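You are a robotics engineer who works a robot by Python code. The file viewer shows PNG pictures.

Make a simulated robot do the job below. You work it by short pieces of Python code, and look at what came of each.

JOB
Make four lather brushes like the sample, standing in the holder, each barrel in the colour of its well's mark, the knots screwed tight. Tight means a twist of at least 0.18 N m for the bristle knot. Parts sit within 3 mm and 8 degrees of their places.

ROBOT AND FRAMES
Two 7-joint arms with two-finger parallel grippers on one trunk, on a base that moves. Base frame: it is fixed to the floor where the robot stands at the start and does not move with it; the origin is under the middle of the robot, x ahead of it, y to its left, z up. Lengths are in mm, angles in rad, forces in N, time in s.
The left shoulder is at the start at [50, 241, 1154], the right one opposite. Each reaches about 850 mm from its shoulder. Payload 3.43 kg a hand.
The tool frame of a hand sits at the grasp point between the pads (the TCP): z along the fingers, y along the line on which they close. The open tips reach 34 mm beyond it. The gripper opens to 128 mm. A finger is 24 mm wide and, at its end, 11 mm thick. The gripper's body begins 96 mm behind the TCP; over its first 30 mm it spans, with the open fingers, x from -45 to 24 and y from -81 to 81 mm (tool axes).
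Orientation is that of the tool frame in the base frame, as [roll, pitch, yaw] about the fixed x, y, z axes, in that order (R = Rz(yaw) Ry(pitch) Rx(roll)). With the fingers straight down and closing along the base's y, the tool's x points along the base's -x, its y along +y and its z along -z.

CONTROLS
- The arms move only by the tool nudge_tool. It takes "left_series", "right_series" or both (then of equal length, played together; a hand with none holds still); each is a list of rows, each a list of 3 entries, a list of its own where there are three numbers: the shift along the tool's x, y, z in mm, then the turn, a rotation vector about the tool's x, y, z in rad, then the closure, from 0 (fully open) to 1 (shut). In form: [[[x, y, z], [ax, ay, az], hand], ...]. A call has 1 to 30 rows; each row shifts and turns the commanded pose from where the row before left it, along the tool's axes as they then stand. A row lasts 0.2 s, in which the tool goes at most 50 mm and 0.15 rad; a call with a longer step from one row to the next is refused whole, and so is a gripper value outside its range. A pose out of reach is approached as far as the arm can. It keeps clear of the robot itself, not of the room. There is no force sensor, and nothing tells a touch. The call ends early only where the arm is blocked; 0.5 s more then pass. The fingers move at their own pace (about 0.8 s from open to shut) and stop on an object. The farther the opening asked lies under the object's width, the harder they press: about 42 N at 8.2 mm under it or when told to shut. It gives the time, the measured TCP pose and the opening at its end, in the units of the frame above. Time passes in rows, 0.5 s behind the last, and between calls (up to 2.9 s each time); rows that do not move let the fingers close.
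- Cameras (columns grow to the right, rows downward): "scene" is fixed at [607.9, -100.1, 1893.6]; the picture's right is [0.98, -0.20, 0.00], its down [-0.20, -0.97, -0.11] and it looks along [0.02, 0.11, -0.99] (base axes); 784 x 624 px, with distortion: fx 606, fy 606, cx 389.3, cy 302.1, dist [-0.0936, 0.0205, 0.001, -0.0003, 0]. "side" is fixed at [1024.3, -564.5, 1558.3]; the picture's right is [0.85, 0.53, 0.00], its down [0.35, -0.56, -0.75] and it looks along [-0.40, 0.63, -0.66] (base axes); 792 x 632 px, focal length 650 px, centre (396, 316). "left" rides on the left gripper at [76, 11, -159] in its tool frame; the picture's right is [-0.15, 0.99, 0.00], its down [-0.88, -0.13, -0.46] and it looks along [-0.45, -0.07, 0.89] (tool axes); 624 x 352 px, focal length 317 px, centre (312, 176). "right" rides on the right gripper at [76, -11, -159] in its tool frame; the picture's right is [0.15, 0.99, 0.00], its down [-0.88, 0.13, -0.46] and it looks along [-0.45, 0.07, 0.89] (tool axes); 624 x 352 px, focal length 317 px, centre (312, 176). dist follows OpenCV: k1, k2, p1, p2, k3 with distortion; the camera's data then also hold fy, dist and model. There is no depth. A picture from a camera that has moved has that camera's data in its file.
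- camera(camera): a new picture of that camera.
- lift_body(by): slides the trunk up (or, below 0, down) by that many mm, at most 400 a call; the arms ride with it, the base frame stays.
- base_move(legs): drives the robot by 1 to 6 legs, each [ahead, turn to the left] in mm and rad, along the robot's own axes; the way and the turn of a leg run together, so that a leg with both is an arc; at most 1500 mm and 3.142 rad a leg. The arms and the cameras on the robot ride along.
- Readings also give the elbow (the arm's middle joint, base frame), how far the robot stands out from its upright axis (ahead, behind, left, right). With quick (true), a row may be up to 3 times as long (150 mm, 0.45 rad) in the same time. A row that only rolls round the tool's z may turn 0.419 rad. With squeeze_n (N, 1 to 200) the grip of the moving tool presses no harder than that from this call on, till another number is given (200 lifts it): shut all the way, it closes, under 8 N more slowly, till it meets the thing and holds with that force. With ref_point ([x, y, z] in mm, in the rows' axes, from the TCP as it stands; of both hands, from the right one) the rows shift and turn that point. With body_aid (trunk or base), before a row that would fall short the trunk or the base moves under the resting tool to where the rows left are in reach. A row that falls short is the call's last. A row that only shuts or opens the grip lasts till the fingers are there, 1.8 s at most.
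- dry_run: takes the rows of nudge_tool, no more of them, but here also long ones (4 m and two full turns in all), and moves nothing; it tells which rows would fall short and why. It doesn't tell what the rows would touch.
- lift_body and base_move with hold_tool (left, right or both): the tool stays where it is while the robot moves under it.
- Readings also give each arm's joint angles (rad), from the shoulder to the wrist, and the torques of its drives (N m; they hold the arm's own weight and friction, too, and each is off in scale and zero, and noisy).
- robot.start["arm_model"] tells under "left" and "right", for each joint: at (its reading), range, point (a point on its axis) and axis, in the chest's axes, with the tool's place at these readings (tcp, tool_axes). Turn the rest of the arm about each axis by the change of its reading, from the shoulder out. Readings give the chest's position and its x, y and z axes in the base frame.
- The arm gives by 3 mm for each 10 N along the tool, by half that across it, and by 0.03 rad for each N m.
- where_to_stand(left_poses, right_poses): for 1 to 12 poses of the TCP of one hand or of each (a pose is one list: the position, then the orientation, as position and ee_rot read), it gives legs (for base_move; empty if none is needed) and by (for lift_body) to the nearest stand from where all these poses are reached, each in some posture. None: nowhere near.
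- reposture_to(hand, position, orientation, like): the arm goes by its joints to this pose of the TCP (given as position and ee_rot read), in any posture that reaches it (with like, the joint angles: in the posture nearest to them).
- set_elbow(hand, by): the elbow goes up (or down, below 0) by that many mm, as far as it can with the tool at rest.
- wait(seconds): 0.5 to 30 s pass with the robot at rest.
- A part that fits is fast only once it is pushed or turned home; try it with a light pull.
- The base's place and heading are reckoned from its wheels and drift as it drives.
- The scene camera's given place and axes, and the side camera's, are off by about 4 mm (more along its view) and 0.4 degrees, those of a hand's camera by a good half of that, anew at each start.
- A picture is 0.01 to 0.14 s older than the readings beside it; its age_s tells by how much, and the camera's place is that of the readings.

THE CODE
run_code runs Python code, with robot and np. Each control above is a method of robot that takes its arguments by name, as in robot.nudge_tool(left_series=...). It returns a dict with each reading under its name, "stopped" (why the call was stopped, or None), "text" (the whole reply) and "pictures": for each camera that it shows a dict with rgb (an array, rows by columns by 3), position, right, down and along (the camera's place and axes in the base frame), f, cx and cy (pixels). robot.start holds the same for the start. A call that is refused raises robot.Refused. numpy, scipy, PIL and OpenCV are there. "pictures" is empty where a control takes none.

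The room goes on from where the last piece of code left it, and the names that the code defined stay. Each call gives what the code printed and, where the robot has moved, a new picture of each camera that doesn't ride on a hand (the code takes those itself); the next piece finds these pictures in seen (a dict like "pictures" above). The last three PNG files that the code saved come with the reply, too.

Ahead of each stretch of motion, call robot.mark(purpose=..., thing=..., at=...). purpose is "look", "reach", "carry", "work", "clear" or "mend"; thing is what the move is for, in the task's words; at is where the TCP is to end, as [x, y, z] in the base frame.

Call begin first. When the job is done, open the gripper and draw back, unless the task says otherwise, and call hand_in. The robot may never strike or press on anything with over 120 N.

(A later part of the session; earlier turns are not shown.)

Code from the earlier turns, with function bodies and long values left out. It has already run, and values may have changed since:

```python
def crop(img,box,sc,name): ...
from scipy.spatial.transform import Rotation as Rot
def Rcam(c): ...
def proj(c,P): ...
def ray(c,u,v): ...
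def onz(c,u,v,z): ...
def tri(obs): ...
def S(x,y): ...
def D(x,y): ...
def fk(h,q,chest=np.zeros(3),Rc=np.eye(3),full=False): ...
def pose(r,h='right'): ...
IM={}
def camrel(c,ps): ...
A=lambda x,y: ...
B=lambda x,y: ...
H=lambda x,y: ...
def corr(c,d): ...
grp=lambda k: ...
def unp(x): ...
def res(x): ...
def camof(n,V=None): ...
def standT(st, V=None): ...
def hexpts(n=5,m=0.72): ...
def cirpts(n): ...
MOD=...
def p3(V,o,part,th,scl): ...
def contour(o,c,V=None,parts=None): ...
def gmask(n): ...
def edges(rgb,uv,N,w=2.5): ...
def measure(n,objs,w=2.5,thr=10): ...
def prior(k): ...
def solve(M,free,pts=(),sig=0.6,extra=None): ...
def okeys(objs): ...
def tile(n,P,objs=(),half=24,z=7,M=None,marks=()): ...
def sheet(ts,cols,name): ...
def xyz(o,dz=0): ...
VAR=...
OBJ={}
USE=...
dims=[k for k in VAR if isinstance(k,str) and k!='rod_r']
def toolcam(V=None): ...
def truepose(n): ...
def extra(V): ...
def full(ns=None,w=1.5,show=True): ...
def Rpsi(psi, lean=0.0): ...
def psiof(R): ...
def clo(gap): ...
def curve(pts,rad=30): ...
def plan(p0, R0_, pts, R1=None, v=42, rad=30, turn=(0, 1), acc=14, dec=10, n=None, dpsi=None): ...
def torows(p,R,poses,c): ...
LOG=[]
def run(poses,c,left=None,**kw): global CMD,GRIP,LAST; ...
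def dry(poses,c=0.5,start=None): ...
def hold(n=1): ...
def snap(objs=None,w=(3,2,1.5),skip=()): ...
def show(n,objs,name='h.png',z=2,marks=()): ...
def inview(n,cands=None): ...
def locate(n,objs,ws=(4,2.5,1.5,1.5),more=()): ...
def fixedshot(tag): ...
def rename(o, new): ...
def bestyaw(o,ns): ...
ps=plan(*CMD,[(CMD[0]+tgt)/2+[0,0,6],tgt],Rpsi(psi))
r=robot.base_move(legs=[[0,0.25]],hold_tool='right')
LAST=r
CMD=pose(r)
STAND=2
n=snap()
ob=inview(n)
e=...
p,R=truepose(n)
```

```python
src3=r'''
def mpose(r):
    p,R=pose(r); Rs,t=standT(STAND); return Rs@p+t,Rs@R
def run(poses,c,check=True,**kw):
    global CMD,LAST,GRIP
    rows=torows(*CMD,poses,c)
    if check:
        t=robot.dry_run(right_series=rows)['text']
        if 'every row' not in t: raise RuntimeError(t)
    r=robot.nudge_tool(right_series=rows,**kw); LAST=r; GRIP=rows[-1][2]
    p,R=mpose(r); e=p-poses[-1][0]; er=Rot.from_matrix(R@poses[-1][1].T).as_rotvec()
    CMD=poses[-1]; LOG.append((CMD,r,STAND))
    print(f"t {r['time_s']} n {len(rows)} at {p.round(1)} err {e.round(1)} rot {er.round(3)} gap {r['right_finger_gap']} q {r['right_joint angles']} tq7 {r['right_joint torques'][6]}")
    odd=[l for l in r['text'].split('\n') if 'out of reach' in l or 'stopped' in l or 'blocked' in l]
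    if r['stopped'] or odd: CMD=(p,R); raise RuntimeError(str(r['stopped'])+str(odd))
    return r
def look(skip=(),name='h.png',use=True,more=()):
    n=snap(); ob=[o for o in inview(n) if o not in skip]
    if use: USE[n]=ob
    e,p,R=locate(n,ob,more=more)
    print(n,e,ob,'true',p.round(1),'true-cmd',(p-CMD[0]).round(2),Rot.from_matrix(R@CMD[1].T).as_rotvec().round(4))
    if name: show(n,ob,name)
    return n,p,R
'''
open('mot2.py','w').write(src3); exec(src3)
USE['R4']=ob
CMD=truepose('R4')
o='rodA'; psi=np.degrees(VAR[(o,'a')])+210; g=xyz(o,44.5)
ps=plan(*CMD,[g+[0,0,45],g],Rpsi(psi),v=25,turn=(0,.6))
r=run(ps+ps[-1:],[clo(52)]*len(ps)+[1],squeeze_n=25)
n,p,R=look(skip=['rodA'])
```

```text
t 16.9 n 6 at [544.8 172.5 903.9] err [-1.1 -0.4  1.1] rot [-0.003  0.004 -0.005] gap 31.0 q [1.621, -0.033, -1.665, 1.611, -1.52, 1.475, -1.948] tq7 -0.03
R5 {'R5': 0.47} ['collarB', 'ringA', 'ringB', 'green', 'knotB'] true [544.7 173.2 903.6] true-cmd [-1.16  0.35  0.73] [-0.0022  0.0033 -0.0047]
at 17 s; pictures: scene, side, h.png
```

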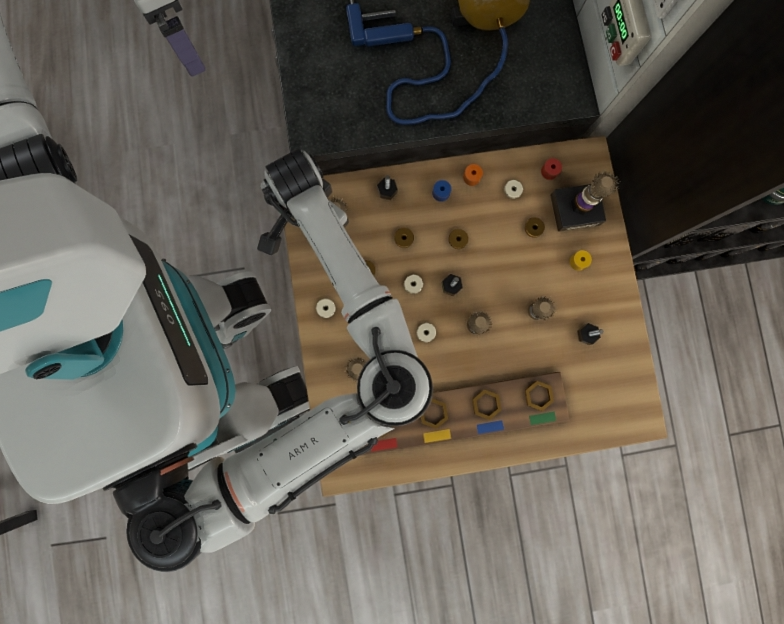

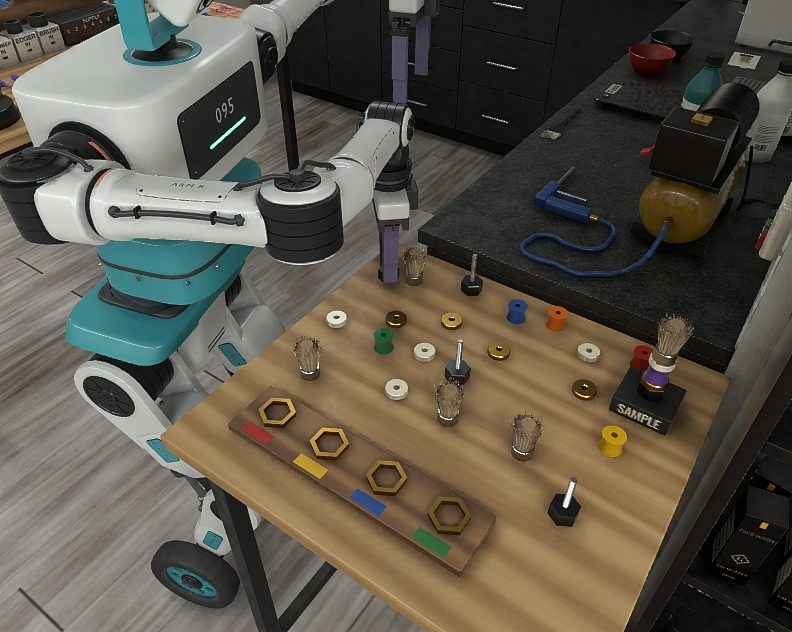

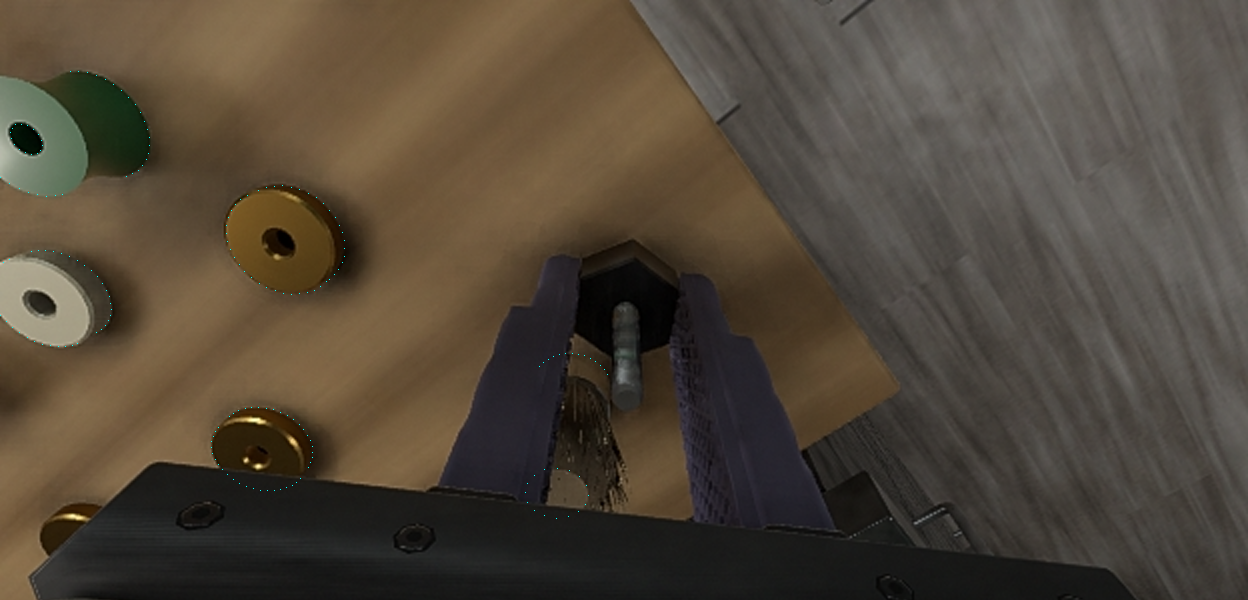

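```python
src=open('vis.py').read()
src=src.replace("yaw=V.get((o,'a'),0.) if sh=='x' else 0.","yaw=V.get((o,'a'),0.) if sh in('x','r1','r2') else 0.")
src=src.replace("yaw=V.get((o,'a'),0.) if part[0]=='x' else 0.","yaw=V.get((o,'a'),0.) if part[0] in('x','r1','r2') else 0.")
src=src.replace("th,scl,tg=hexpts() if part[0]=='x' else cirpts(40 if part[0]=='c' else 16)","th,scl,tg=hexpts() if part[0]=='x' else rectpts(part[0]) if part[0][0]=='r' else cirpts(40 if part[0]=='c' else 16)")
src=src.replace("in('foot','well') else","in('foot','well','mark') else")
src=src.replace("+sum(V[k] for k in zn); rho=V[rn]*scl","+sum(val(V,k) for k in zn)+V.get((o,'z'),0.); rho=val(V,rn)*scl")
src=src.replace("def cirpts(n):","""def val(V,k): return sum(-V[a[1:]] if a[0]=='-' else V[a] for a in k.split())
def rectpts(sh):
    t=np.linspace(-1.9,1.9,10) if sh=='r1' else np.linspace(-.25,.25,4); b=np.array([np.pi/2,-np.pi/2] if sh=='r1' else [0,np.pi])
    return (b[:,None]+np.arctan(t)[None]).ravel(),np.tile(np.hypot(1,t),2),np.repeat(b,len(t))+np.pi/2
def cirpts(n):""")
open('vis.py','w').write(src); exec(src)
MOD['well']=[('x','well_o',('well_h',),'all'),('x','well_i',('well_h',),'all'),('x','well_o',('board_h',),'near')]
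MOD['ring']=[('c','ring_r -ring_c',('ring_h',),'hull'),('c','ring_r',('ring_h -ring_c',),'hull'),('c','ring_r',('ring_c',),'hull'),('c','ring_r -ring_c',(),'hull')]
MOD['collar']=[('c','col_r -col_c',('col_h',),'hull'),('c','col_r',('col_h -col_c',),'hull'),('c','col_r',('col_c',),'hull'),('c','col_r -col_c',(),'hull')]
MOD['mark']=[('r1','mk_w',('board_h',),'all'),('r2','mk_l',('board_h',),'all')]
VAR.update(ring_c=1.2,col_c=.8,mk_w=9.,mk_l=22.,ring_h=7.8,col_h=9.5); dims+=['ring_c','col_c','mk_w','mk_l']
for k,(u,v) in dict(R=(341,943),Y=(501,918),B=(661,891),G=(818,865)).items():
    o='mark'+k; OBJ[o]=dict(kind='mark'); VAR[(o,'x')],VAR[(o,'y')]=onz(camof('sc0'),*S(u,v),VAR['z0']+13.3)[:2]; VAR[(o,'a')]=-.047
    for n in('sc0','sd0','R1'): USE[n].append(o)
USE['R5']=['collarB','ringA','ringB','green']
for w in(3,2,1.5): full(w=w,show=w==1.5)
def inhand(n,o,kind,dz=0,ws=(4,2.5,1.5)):
    p,R=truepose(n); OBJ['held']=dict(kind=kind,gone=True)
    VAR[('held','x')],VAR[('held','y')]=xyz(o)[:2]; VAR[('held','a')]=VAR.get((o,'a'),0.); VAR[('held','z')]=dz
    for w in ws: e=solve(measure(n,['held'],w),okeys(['held']))
    h=R.T@(xyz('held',dz)-p); print('in hand',h.round(2),e,'yaw vs fingers',round((np.degrees(VAR[('held','a')])-psiof(R)+90+30)%60-30,1),'moved',(xyz('held')-xyz(o)).round(1)); return h
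HELD=inhand('R5','rodA','foot')
sheet([tile('R5',xyz('held',20),['held'],half=50,z=5),tile('R5',xyz('ringA',4),['ringA'],half=50,z=5),tile('R1',xyz('markY',13),['markY','wellY'],half=50,z=5)],3,'a.png')
```

```text
{'L1': 0.27, 'R1': 0.16, 'R2': 0.22, 'R3': 0.2, 'R4': 0.2, 'R5': 0.31, 'sc0': 0.17, 'sd0': 0.15, 'sd2': 0.14}
{'z0': 858.26, 'ring_r': 17.11, 'ring_h': 7.42, 'col_r': 15.95, 'col_h': 8.92, 'bar_r': 15.37, 'bar_rb': 15.58, 'bar_h': 25.56, 'bar_hole': 4.05, 'foot_a': 15.76, 'foot_h': 19.72, 'well_o': 22.21, 'well_i': 16.42, 'well_h': 21.02, 'fer_r': 14.72, 'top_r': 9.07, 'knot_h': 60.44, 'rod_h': 72.05, 'board_h': 13.35, 'ring_c': 0.19, 'col_c': 0.1, 'mk_w': 8.06, 'mk_l': 22.13, 'tipw': 11.49, 'tipg': 0.49, 'tipz': 33.94} sd z0 1.06
mount [-1.307  -1.9591 -1.8337 -0.0011  0.003   0.0018] [0.2693 0.3348 0.9087 0.001  0.0009 0.0011]
in hand [-1.08  0.26 45.22] {'R5': 0.17} yaw vs fingers 0.0 moved [-0.5  1.2  0. ]
at 17 s; pictures: a.png
```

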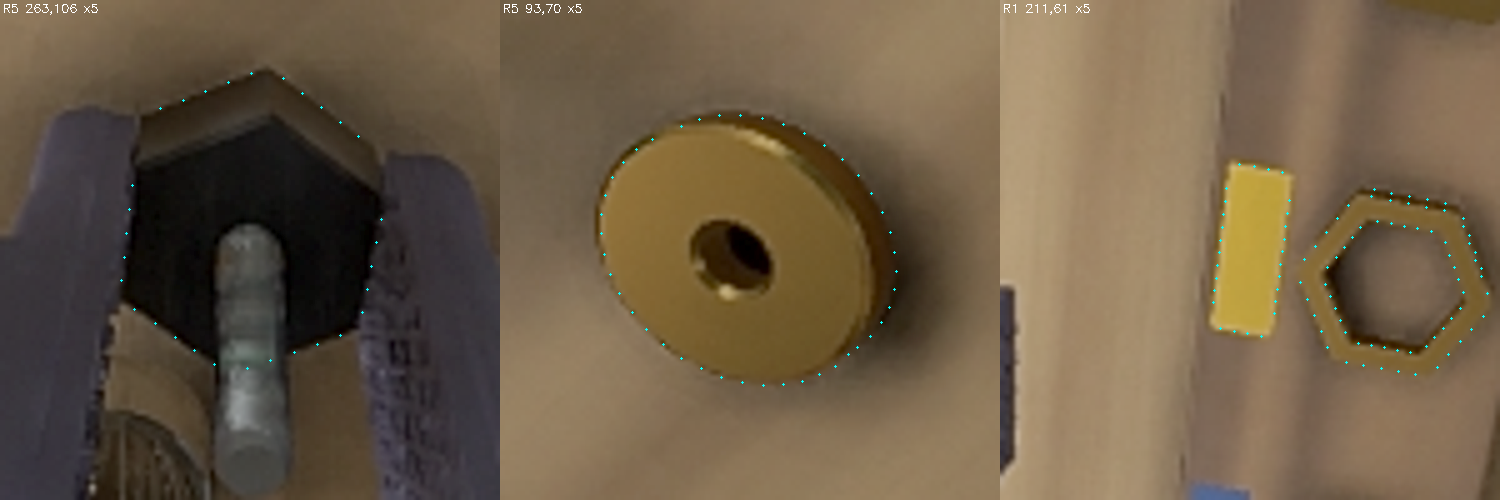

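```python
def tcp_for(P,R,h): return np.array(P)-R@h
wa=np.degrees(np.mean([VAR[('well'+k,'a')] for k in'RYBG'])); print(wa)
Rw=Rpsi(wa+90); tgt=tcp_for(xyz('wellR',VAR['well_h']+7),Rw,HELD)
ps=plan(*CMD,[[*CMD[0][:2],995],[*tgt[:2],995],tgt],Rw,rad=45,turn=(.1,.97))
robot.mark(purpose='carry',thing='hex foot into the red well',at=(tgt-[0,0,15]).tolist())
OBJ['rodA']['gone']=True
r=run(ps,1)
n,p,R=look(skip=['wellR','markR'])
```

```text
-2.7746339081789855
t 21.4 n 20 at [ 588.1 -173.3  931.8] err [ 0.3 -2.9  0.3] rot [-0.005  0.002  0.001] gap 31.0 q [1.772, 1.206, -1.742, 2.377, -1.508, 1.536, -0.112] tq7 0.06
R6 {'R6': 0.19} ['wellY', 'wellB', 'markY', 'markB'] true [ 587.6 -171.6  931.4] true-cmd [-0.25 -1.1  -0.11] [-0.0042  0.0022  0.0026]
at 21 s; pictures: scene, side, h.png
```

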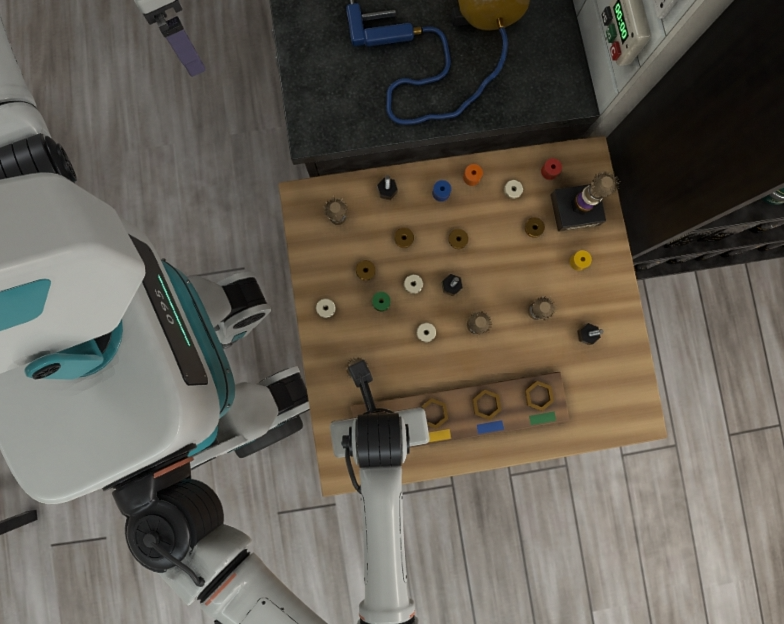

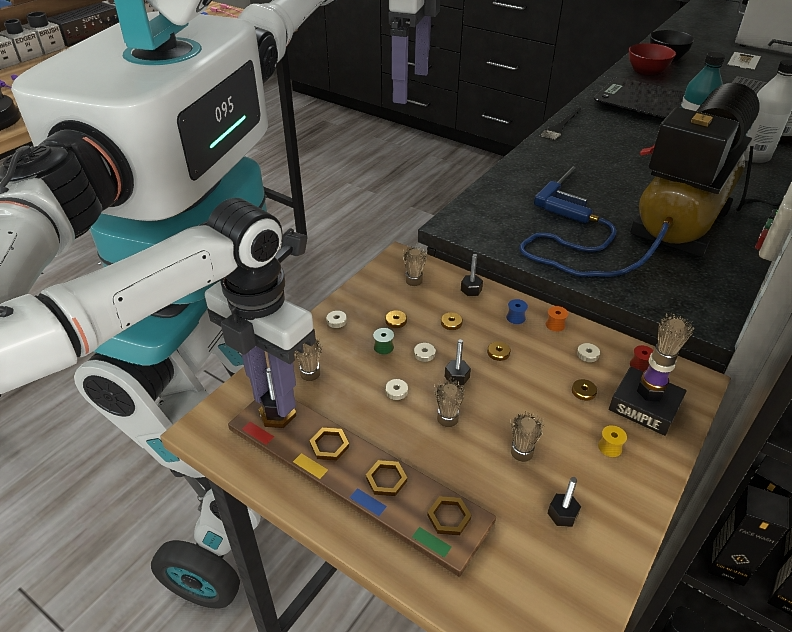

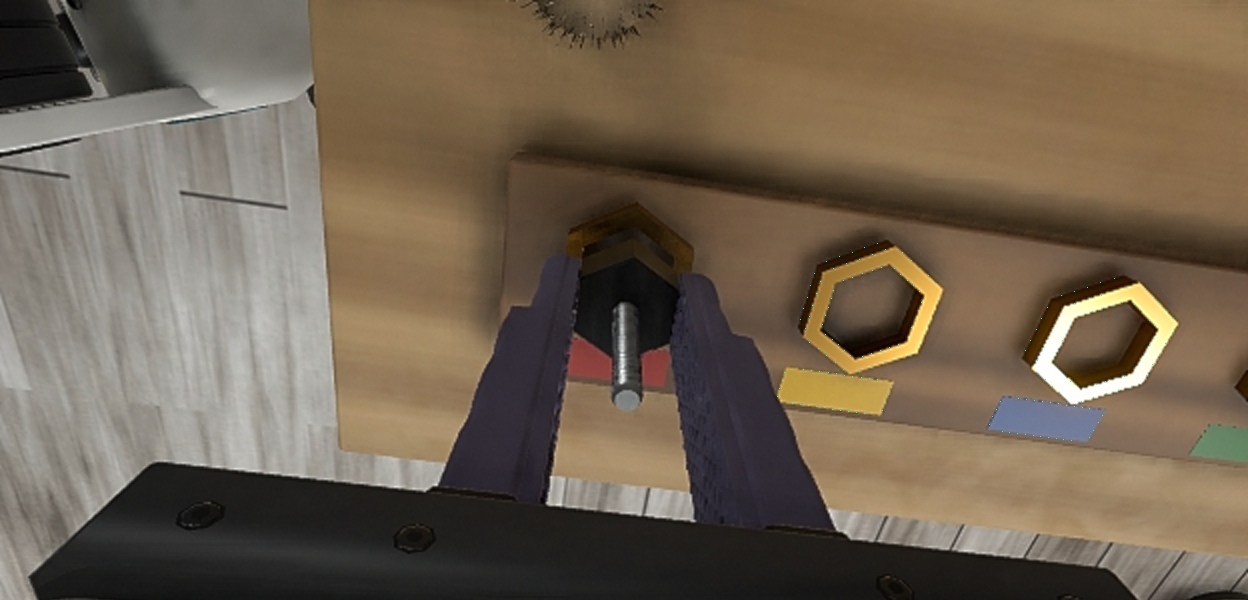

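```python
full(); p,R=truepose('R6'); print(p.round(2),(p-CMD[0]).round(2),Rot.from_matrix(R@CMD[1].T).as_rotvec().round(4),(mpose(LAST)[0]-p).round(2))
for n in USE:
    if n[0]=='R': print(n,np.array([VAR[('im',n,i)] for i in range(6)]).round(4),(lambda a:(standT(IM[n]['stand'])[0]@a+standT(IM[n]['stand'])[1]-truepose(n)[0]).round(2))(IM[n]['pose'][0]))
HELD=inhand('R5','rodA','foot')
b=p+R@HELD; print('foot bottom',b.round(2),'well',xyz('wellR',VAR['well_h']).round(2))
VAR[('held','x')],VAR[('held','y')]=b[:2]; VAR[('held','z')]=b[2]-VAR['z0']; VAR[('held','a')]=np.radians(psiof(R)-90)
sheet([tile('R6',xyz('wellR',25),['wellR'],half=45,z=6),tile('R6',xyz('wellR',25),['held'],half=45,z=6)],2,'a.png')
```

```text
{'L1': 0.26, 'R1': 0.16, 'R2': 0.2, 'R3': 0.19, 'R4': 0.19, 'R5': 0.32, 'R6': 0.14, 'sc0': 0.17, 'sd0': 0.15, 'sd2': 0.14}
{'z0': 858.7, 'ring_r': 17.12, 'ring_h': 7.38, 'col_r': 15.94, 'col_h': 8.86, 'bar_r': 15.36, 'bar_rb': 15.57, 'bar_h': 25.51, 'bar_hole': 4.05, 'foot_a': 15.74, 'foot_h': 19.7, 'well_o': 22.24, 'well_i': 16.4, 'well_h': 21.04, 'fer_r': 14.71, 'top_r': 9.06, 'knot_h': 60.39, 'rod_h': 71.97, 'board_h': 13.37, 'ring_c': 0.21, 'col_c': 0.09, 'mk_w': 8.04, 'mk_l': 22.09, 'tipw': 11.5, 'tipg': 0.51, 'tipz': 33.95} sd z0 0.99
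mount [-1.0675 -1.8788 -1.9443 -0.0007  0.0023  0.0025] [0.2214 0.3306 0.7492 0.001  0.0008 0.001 ]
[ 587.27 -171.51  931.49] [-0.57 -1.05 -0.01] [-0.0041  0.0024  0.0027] [ 1.2  -1.91  0.13]
R1 [ 0.3901  0.0957 -0.3529 -0.0003  0.001  -0.0002] [ 0.87 -0.61 -0.84]
R2 [ 0.4178  0.2299 -0.0791 -0.0008  0.0009 -0.0009] [ 0.03 -0.48  0.68]
R3 [-0.2382 -0.6604  0.1751  0.001  -0.0002  0.0008] [-0.04 -1.07  0.7 ]
R4 [-0.0594 -0.0078 -0.2317 -0.0002 -0.0004  0.0005] [ 1.3  -0.46  0.1 ]
R5 [ 0.2603 -0.0463  0.0994  0.0005  0.0004 -0.0005] [-0.21 -0.55  0.21]
R6 [0.2314 0.0163 0.16   0.0001 0.0001 0.0005] [ 1.2  -1.91  0.13]
in hand [-0.88  0.33 44.75] {'R5': 0.17} yaw vs fingers -0.0 moved [-0.4  1.1  0. ]
foot bottom [ 587.45 -172.58  886.74] well [ 587.73 -171.33  879.73]
at 21 s; pictures: a.png
```

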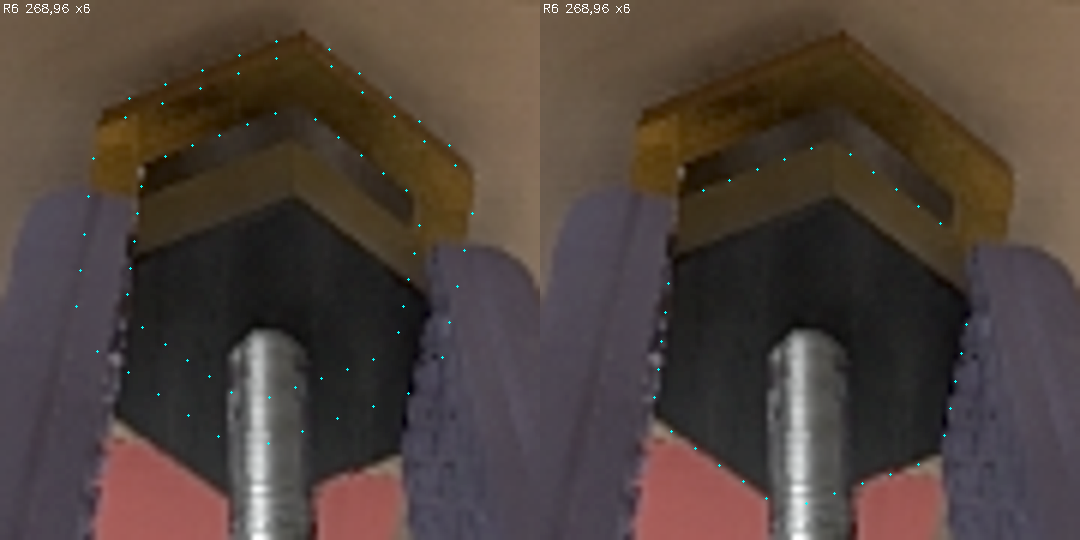

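```python
CMD=truepose('R6')
def lower(P,Rt,h,zs,c=1,**kw):
    # bring the held part's bottom over P and through the heights zs
    return run([(tcp_for([P[0],P[1],z],Rt,h),Rt) for z in zs],c,**kw)
zr=VAR['z0']+VAR['well_h']; zf=VAR['z0']+VAR['board_h']
r=lower(xyz('wellR'),Rw,HELD,[zr+4,zr+1.5,zr-1,zr-4.5,zf])
n,p,R=look(skip=['wellR','markR']); print('bottom',(p+R@HELD).round(2),zf)
```

```text
t 22.7 n 5 at [ 588.2 -171.   918. ] err [ 0.7 -0.6  1.2] rot [ 0.006  0.001 -0.008] gap 31.0 q [1.733, 1.21, -1.759, 2.379, -1.555, 1.499, -0.101] tq7 0.04
R7 {'R7': 0.19} ['wellY', 'wellB', 'markY', 'markB'] true [ 587.9 -170.2  916.8] true-cmd [ 0.47  0.27 -0.03] [ 0.0041  0.0002 -0.0077]
bottom [ 588.18 -170.89  872.04] 872.0667388567299
at 23 s; pictures: scene, side, h.png
```

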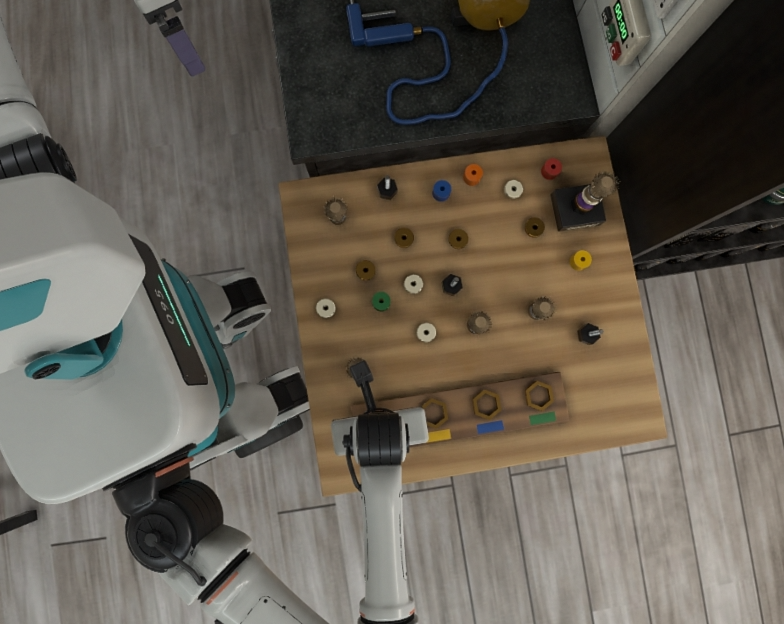

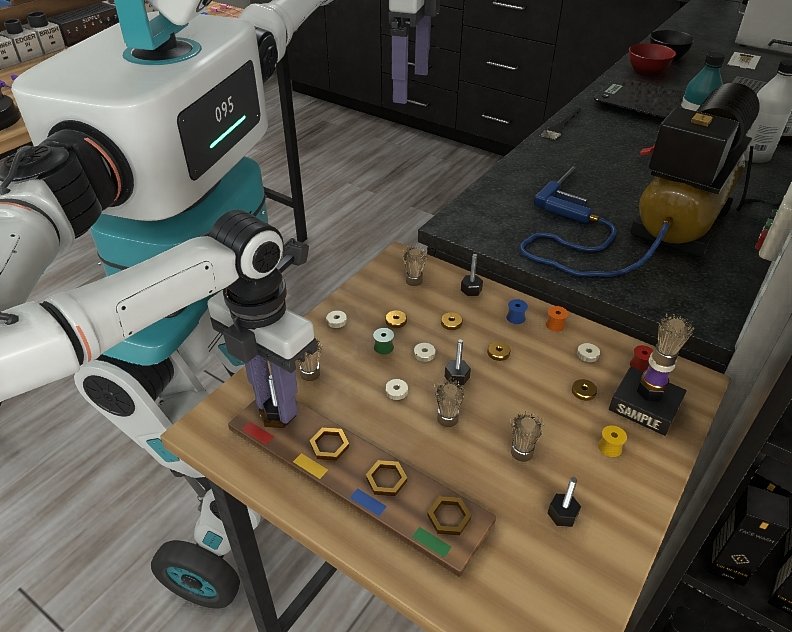

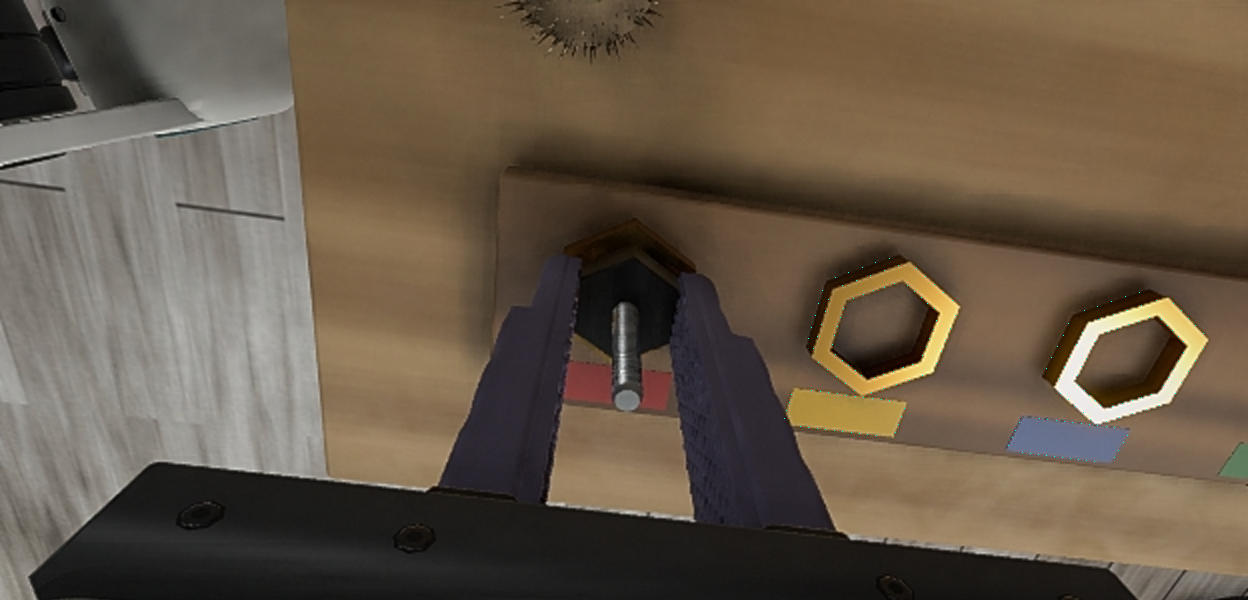

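```python
def absorb(n,rot=0.4,pos=1.):
    global CMD
    p,R=truepose(n); rv=Rot.from_matrix(R@CMD[1].T).as_rotvec()
    CMD=(CMD[0]+pos*(p-CMD[0]),Rot.from_rotvec(rot*rv).as_matrix()@CMD[1])
def release(gap,thing):
    robot.mark(purpose='clear',thing=thing,at=CMD[0].tolist()); return run(hold(1),clo(gap))
def go(tgt,Rt,zt,c,purpose,thing,at=None,via=(),rad=35,turn=(.12,.95),cs=None):
    pts=[]
    if zt>CMD[0][2]+3: pts.append([*CMD[0][:2],zt])
    pts+=list(via)
    if zt>tgt[2]+3: pts.append([*tgt[:2],zt])
    ps=plan(*CMD,pts+[tgt],Rt,rad=rad,turn=turn)
    robot.mark(purpose=purpose,thing=thing,at=list(map(float,tgt if at is None else at)))
    return run(ps,c)
def setfoot(w,p):
    o='foot'+w; OBJ[o]=dict(kind='foot',on=('board_h',),parts=[('x','foot_a',('foot_h',),'far')])
    VAR[(o,'x')],VAR[(o,'y')]=p[:2]; VAR[(o,'a')]=np.radians(wa)
    OBJ['well'+w]['gone']=True
absorb('R7',pos=.5)
setfoot('R',p+R@HELD)
release(52,'hex foot in the red well')
o='rodC'; Rg=Rpsi(np.degrees(VAR[(o,'a')])+90)
go(xyz(o,VAR['rod_h']+10+34),Rg,995,clo(52),'reach','hex foot for the yellow well',at=xyz(o,44.5))
n,p,R=look()
```

```text
t 23.4 n 1 at [ 588.1 -170.9  918. ] err [ 0.4 -0.6  1.2] rot [ 0.004 -0.001 -0.005] gap 51.9 q [1.733, 1.208, -1.759, 2.379, -1.555, 1.499, -0.101] tq7 0.0
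t 26.1 n 12 at [754.4  28.9 975. ] err [-1.1 -0.8  0.3] rot [ 0.001 -0.004  0.001] gap 51.9 q [1.765, 0.387, -1.682, 1.37, -1.389, 1.567, -0.318] tq7 0.01
R8 {'R8': 0.24} ['collarA', 'collarB', 'ringA', 'ringC', 'ringD', 'green', 'yellow', 'rodC', 'rodD', 'knotA', 'knotC', 'knotD'] true [755.2  30.5 975.2] true-cmd [-0.41  0.81  0.5 ] [ 0.0017 -0.004   0.0004]
at 26 s; pictures: scene, side, h.png
```

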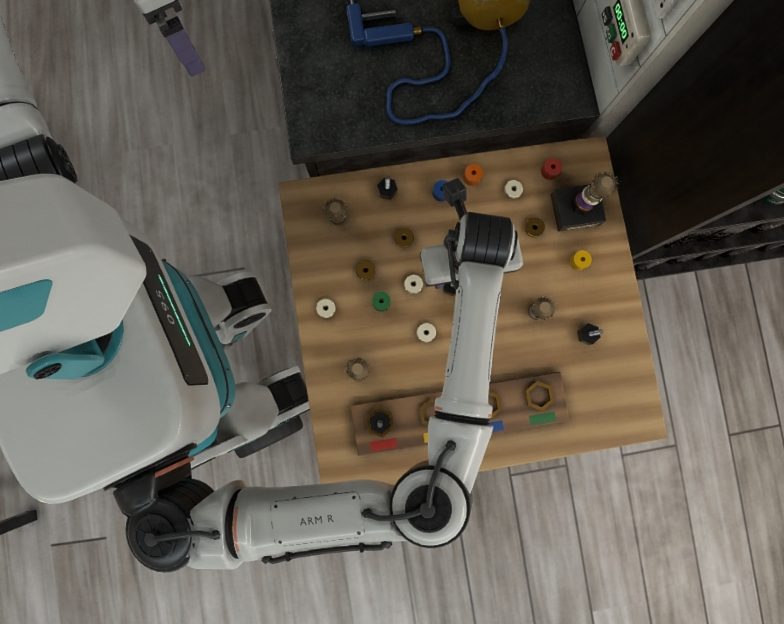

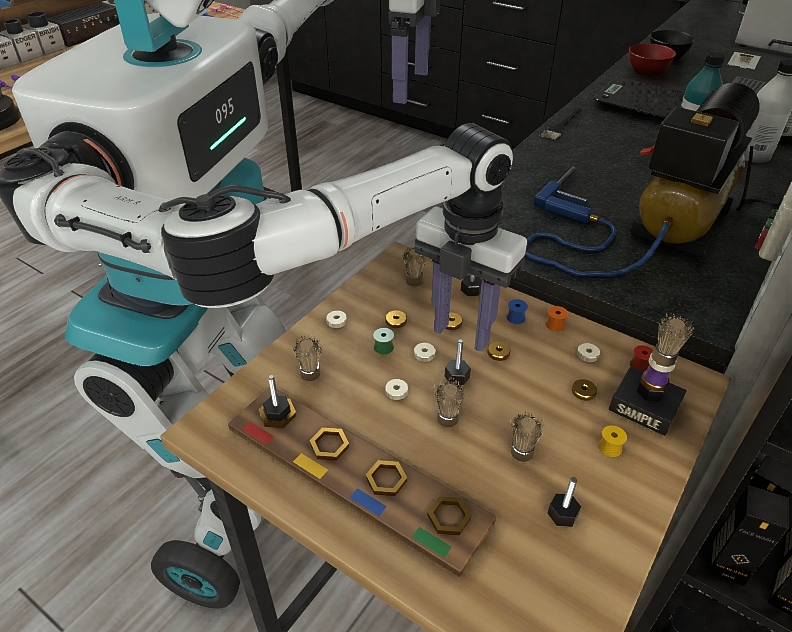

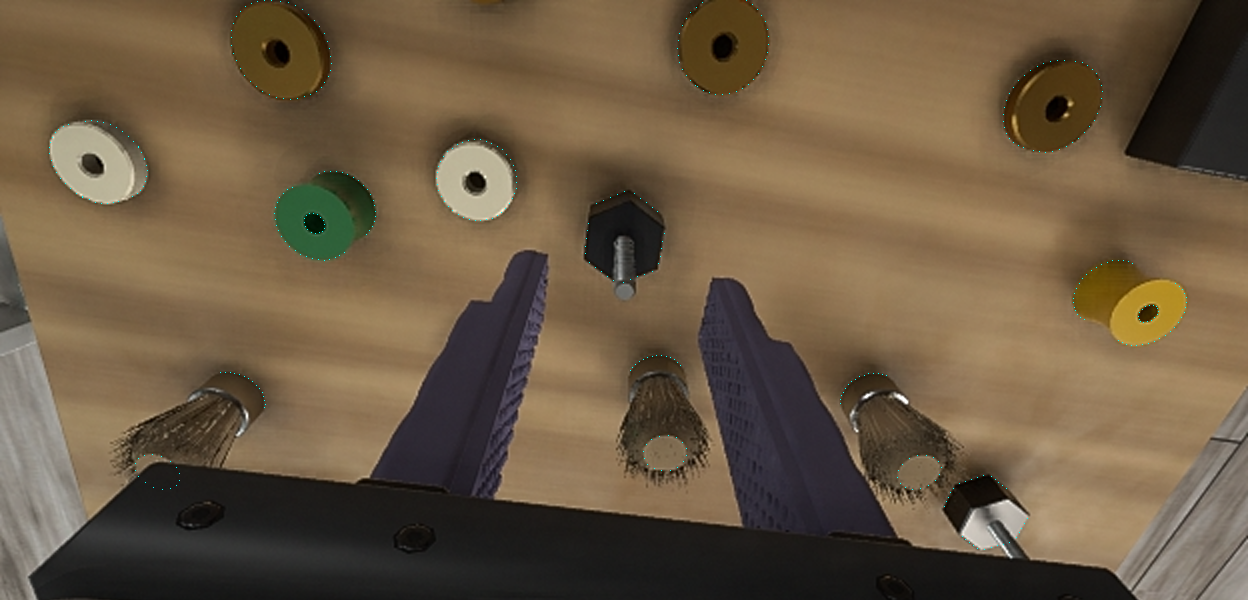

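```python
def grasp(o,Rg,h,gap,sq=25,ok=(0,99)):
    g=xyz(o,h); ps=plan(*CMD,[g+[0,0,min(30,(CMD[0][2]-g[2])*.55)],g],Rg,v=25,turn=(0,.6))
    r=run(ps+ps[-1:],[clo(gap)]*len(ps)+[1],squeeze_n=sq)
    assert ok[0]<r['right_finger_gap']<ok[1],'gap'
def fastfull(k=7):
    ns=['sc0','sd0','R1']+[n for n in USE if n[0]=='R' and n!='R1'][-k:]; full(ns,show=False)
full(); absorb(n,pos=.5)
o='rodC'; Rg=Rpsi(np.degrees(VAR[(o,'a')])+90)
grasp(o,Rg,44.5,52,ok=(29.5,32.5))
n,p,R=look(skip=[o,'knotC'],name=None); HELD=inhand(n,o,'foot'); OBJ[o]['gone']=True
t1=tile(n,xyz('held',20),['held'],half=45,z=5)
tgt=tcp_for(xyz('wellY',VAR['well_h']+7),Rw,HELD)
go(tgt,Rw,985,1,'carry','hex foot into the yellow well',at=tgt-[0,0,15],rad=45)
n,p,R=look(skip=['wellY','markY','footR']); b=p+R@HELD; print('bottom-well',(b-xyz('wellY',VAR['well_h'])).round(2))
sheet([t1,tile(n,xyz('wellY',25),['wellY'],half=45,z=5),tile(n,xyz('footR',40),['footR'],half=45,z=5)],3,'a.png')
```

```text
{'L1': 0.26, 'R1': 0.16, 'R2': 0.21, 'R3': 0.19, 'R4': 0.18, 'R5': 0.31, 'R6': 0.15, 'R7': 0.18, 'R8': 0.2, 'sc0': 0.17, 'sd0': 0.15, 'sd2': 0.14}
{'z0': 859.36, 'ring_r': 17.13, 'ring_h': 7.57, 'col_r': 15.96, 'col_h': 8.87, 'bar_r': 15.36, 'bar_rb': 15.58, 'bar_h': 25.45, 'bar_hole': 4.08, 'foot_a': 15.74, 'foot_h': 19.71, 'well_o': 22.24, 'well_i': 16.39, 'well_h': 21.15, 'fer_r': 14.69, 'top_r': 9.05, 'knot_h': 60.38, 'rod_h': 71.95, 'board_h': 13.48, 'ring_c': 0.33, 'col_c': 0.13, 'mk_w': 8.04, 'mk_l': 22.05, 'tipw': 11.53, 'tipg': 0.66, 'tipz': 33.97} sd z0 0.87
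mount [-1.1942 -1.9471 -2.5327 -0.0011  0.0025  0.0014] [0.1983 0.315  0.6869 0.0008 0.0007 0.0009]
t 28.7 n 6 at [755.1  30.  902.8] err [-0.   0.3 -1. ] rot [ 0.001 -0.003 -0.002] gap 30.9 q [1.649, 0.391, -1.735, 1.388, -1.478, 1.449, -0.304] tq7 -0.05
R9 {'R9': 0.33} ['collarB', 'ringA', 'ringC', 'ringD', 'green', 'knotD'] true [755.8  29.9 903.3] true-cmd [ 0.66  0.14 -0.51] [ 0.0003 -0.0052 -0.0025]
in hand [-0.17  0.17 43.99] {'R9': 0.2} yaw vs fingers 0.1 moved [ 1. -0.  0.]
t 31.4 n 11 at [ 677.2 -175.9  930.3] err [-0.3 -0.4 -1.2] rot [ 0.006  0.003 -0.001] gap 30.9 q [1.768, 1.112, -1.759, 2.047, -1.494, 1.517, -0.347] tq7 0.07
R10 {'R10': 0.18} ['wellB', 'wellG', 'markR', 'markB', 'markG'] true [ 676.8 -174.7  931.4] true-cmd [-0.75  0.83 -0.08] [ 0.0041  0.0028 -0.0008]
bottom-well [-0.87  1.01  6.92]
at 31 s; pictures: scene, side, h.png, a.png
```

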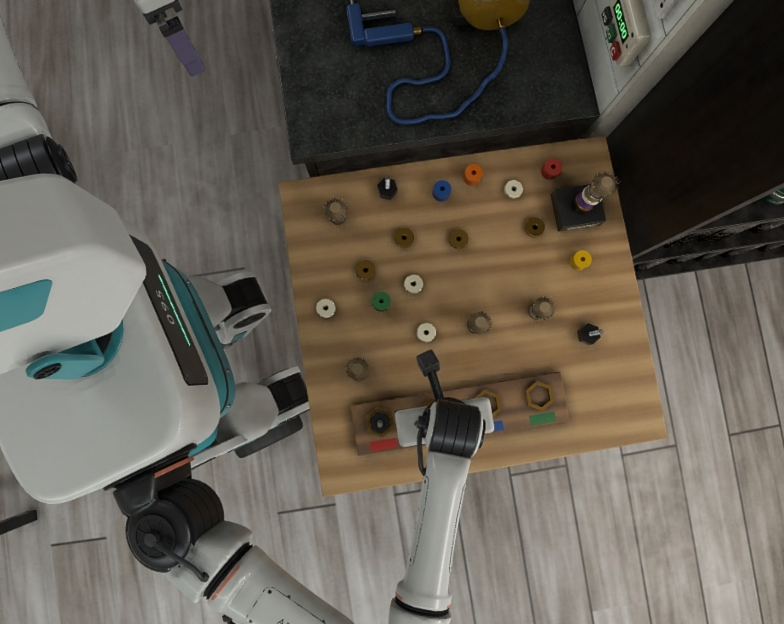

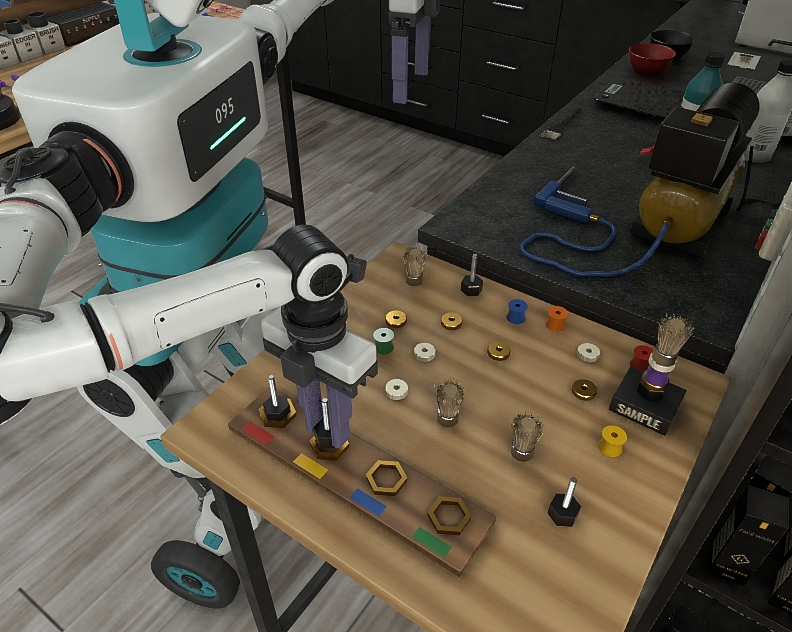

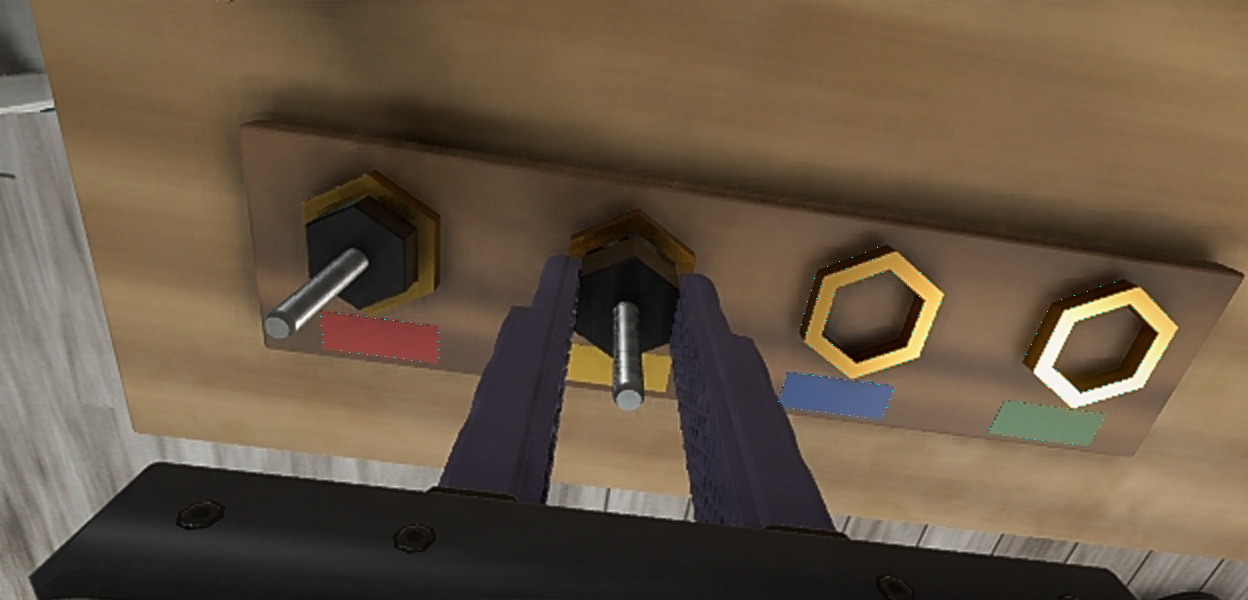

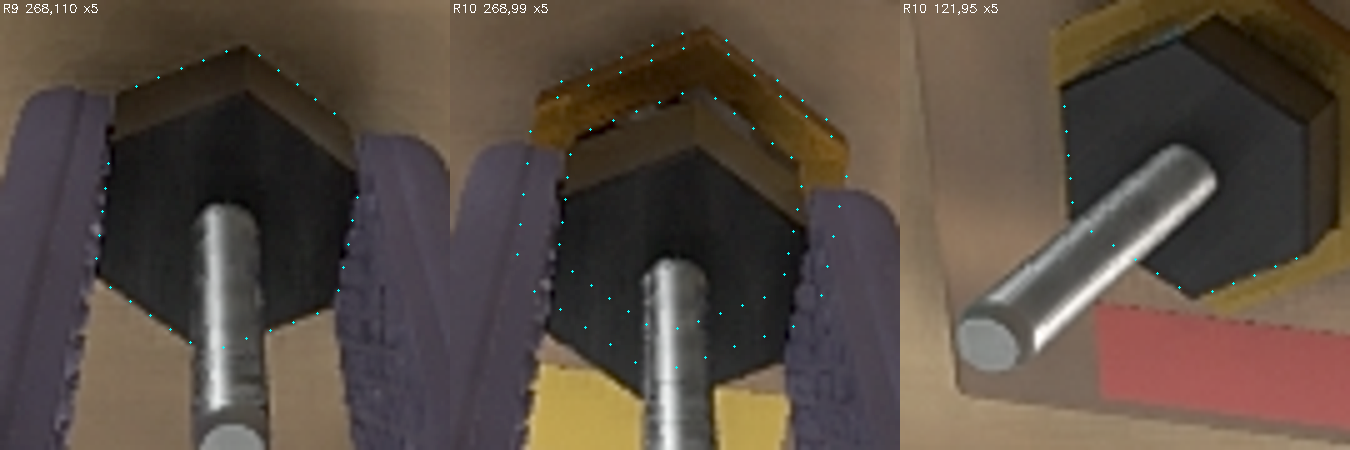

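```python
def seatfoot(w,n):
    absorb(n)
    zr=VAR['z0']+VAR['well_h']; zf=VAR['z0']+VAR['board_h']
    lower(xyz('well'+w),Rw,HELD,[zr+4,zr+1.5,zr-1,zr-4.5,zf])
    n,p,R=look(skip=['well'+w,'mark'+w]+[o for o in OBJ if o[:4]=='foot'],name=None); b=p+R@HELD; print('bottom',(b-xyz('well'+w,VAR['board_h'])).round(2))
    assert b[2]-zf<1.3
    absorb(n,pos=.5); setfoot(w,b)
seatfoot('Y',n)
release(52,'hex foot in the yellow well')
o='rodB'; Rg=Rpsi(np.degrees(VAR[(o,'a')])+90)
go(xyz(o,VAR['rod_h']+10+34),Rg,995,clo(52),'reach','hex foot for the blue well',at=xyz(o,44.5))
n,p,R=look()
```

```text
t 32.6 n 5 at [ 678.4 -175.4  917.4] err [0.9 0.1 0.6] rot [ 0.004 -0.007 -0.   ] gap 30.9 q [1.738, 1.114, -1.772, 2.049, -1.532, 1.487, -0.346] tq7 -0.08
R11 {'R11': 0.15} ['wellB', 'wellG', 'markR', 'markB', 'markG'] true [ 677.8 -175.8  917.4] true-cmd [ 0.26 -0.27  0.58] [ 0.0015 -0.0065 -0.0003]
bottom [ 0.54 -0.2   0.58]
t 33.4 n 1 at [ 679.7 -176.6  916.3] err [ 2.  -1.  -0.8] rot [ 0.001 -0.003 -0.001] gap 52.1 q [1.737, 1.114, -1.773, 2.049, -1.534, 1.485, -0.346] tq7 0.01
t 36.9 n 15 at [683.2 219.4 975.4] err [ 2.1 -0.   0. ] rot [-0.002  0.004 -0.007] gap 52.1 q [1.74, -0.209, -1.656, 0.88, -1.363, 1.587, -0.337] tq7 0.01
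R12 {'R12': 0.17} ['collarD', 'ringB', 'blue', 'orange', 'red', 'rodB', 'knotB'] true [682.9 219.9 974. ] true-cmd [ 1.77  0.52 -1.3 ] [-0.0011  0.0014 -0.0056]
at 37 s; pictures: scene, side, h.png
```

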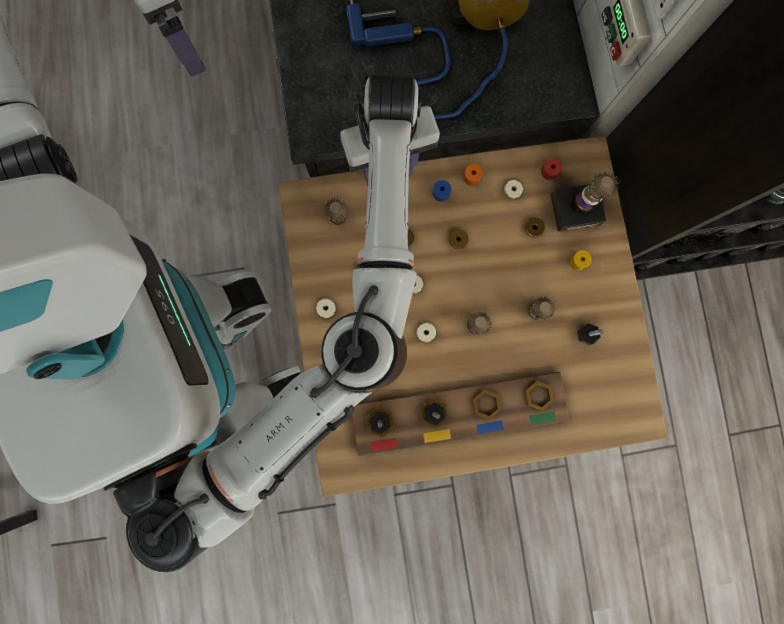

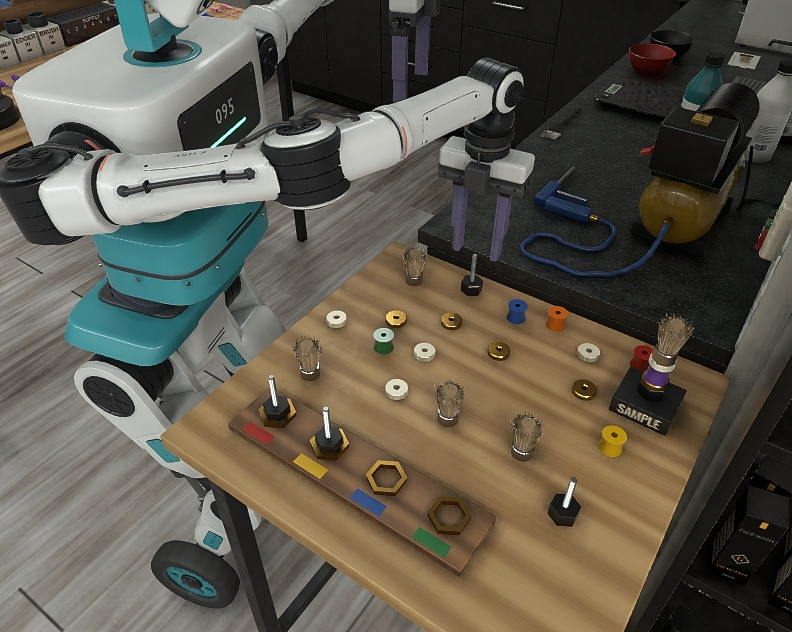

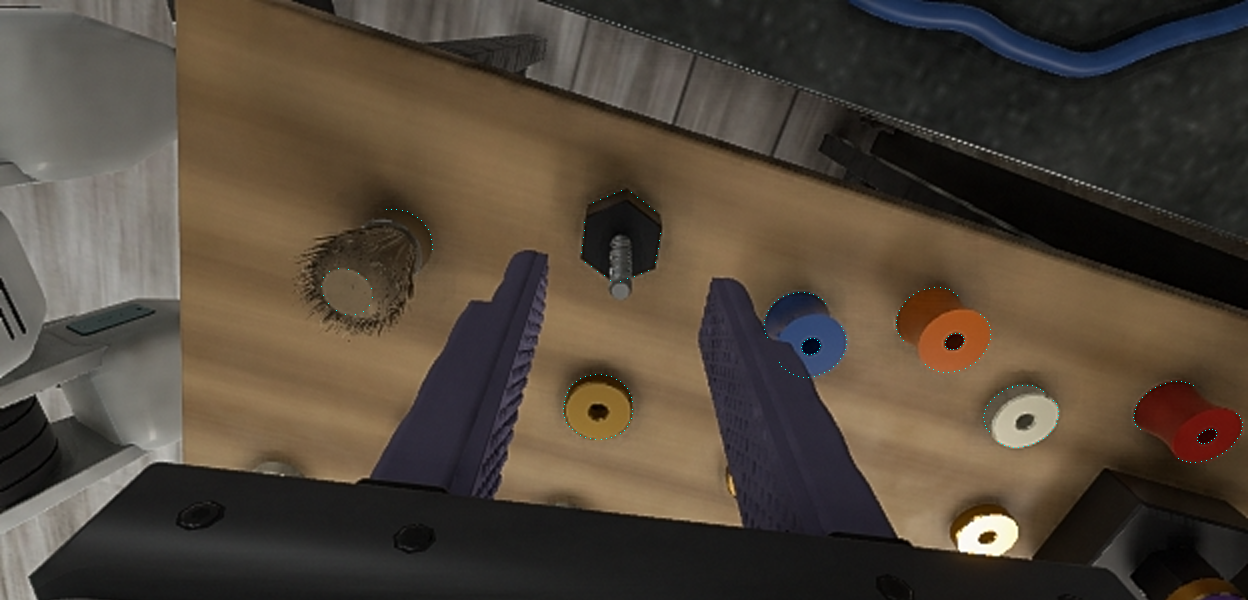

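```python
absorb(n,pos=.8)
o='rodB'
grasp(o,Rg,44.5,52,ok=(29.5,32.5))
n,p,R=look(skip=[o],name=None); HELD=inhand(n,o,'foot'); OBJ[o]['gone']=True
t1=tile(n,xyz('held',20),['held'],half=45,z=5)
tgt=tcp_for(xyz('wellB',VAR['well_h']+7),Rw,HELD)
go(tgt,Rw,990,1,'carry','hex foot into the blue well',at=tgt-[0,0,15],rad=45)
n,p,R=look(skip=['wellB','markB','footR','footY']); b=p+R@HELD; print('bottom-well',(b-xyz('wellB',VAR['well_h'])).round(2))
sheet([t1,tile(n,xyz('wellB',25),['wellB'],half=45,z=5),tile(n,xyz('footY',40),['footY'],half=45,z=5)],3,'a.png')
```

```text
t 39.5 n 6 at [682.  218.4 904.6] err [ 0.9 -1.   0.7] rot [-0.001  0.005  0.004] gap 30.9 q [1.625, -0.201, -1.723, 0.911, -1.426, 1.477, -0.328] tq7 -0.01
R13 {'R13': 0.2} ['collarD', 'orange', 'knotB'] true [682.6 219.1 904.6] true-cmd [ 1.51 -0.34  0.71] [-0.0033  0.0031  0.0028]
in hand [ 0.83  0.14 45.21] {'R13': 0.16} yaw vs fingers -0.6 moved [1.4 0.3 0. ]
t 43.1 n 16 at [ 769.3 -181.8  933.8] err [ 1.7 -0.9  1.1] rot [-0.004  0.005 -0.   ] gap 30.9 q [1.719, 0.958, -1.73, 1.651, -1.489, 1.531, -0.592] tq7 0.05
R14 {'R14': 0.15} ['wellG', 'markR', 'markY', 'markG'] true [ 769.  -181.   933.4] true-cmd [ 1.43 -0.04  0.66] [-0.0042  0.0042  0.0017]
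bottom-well [ 1.24 -0.23  7.66]
at 43 s; pictures: scene, side, h.png, a.png
```

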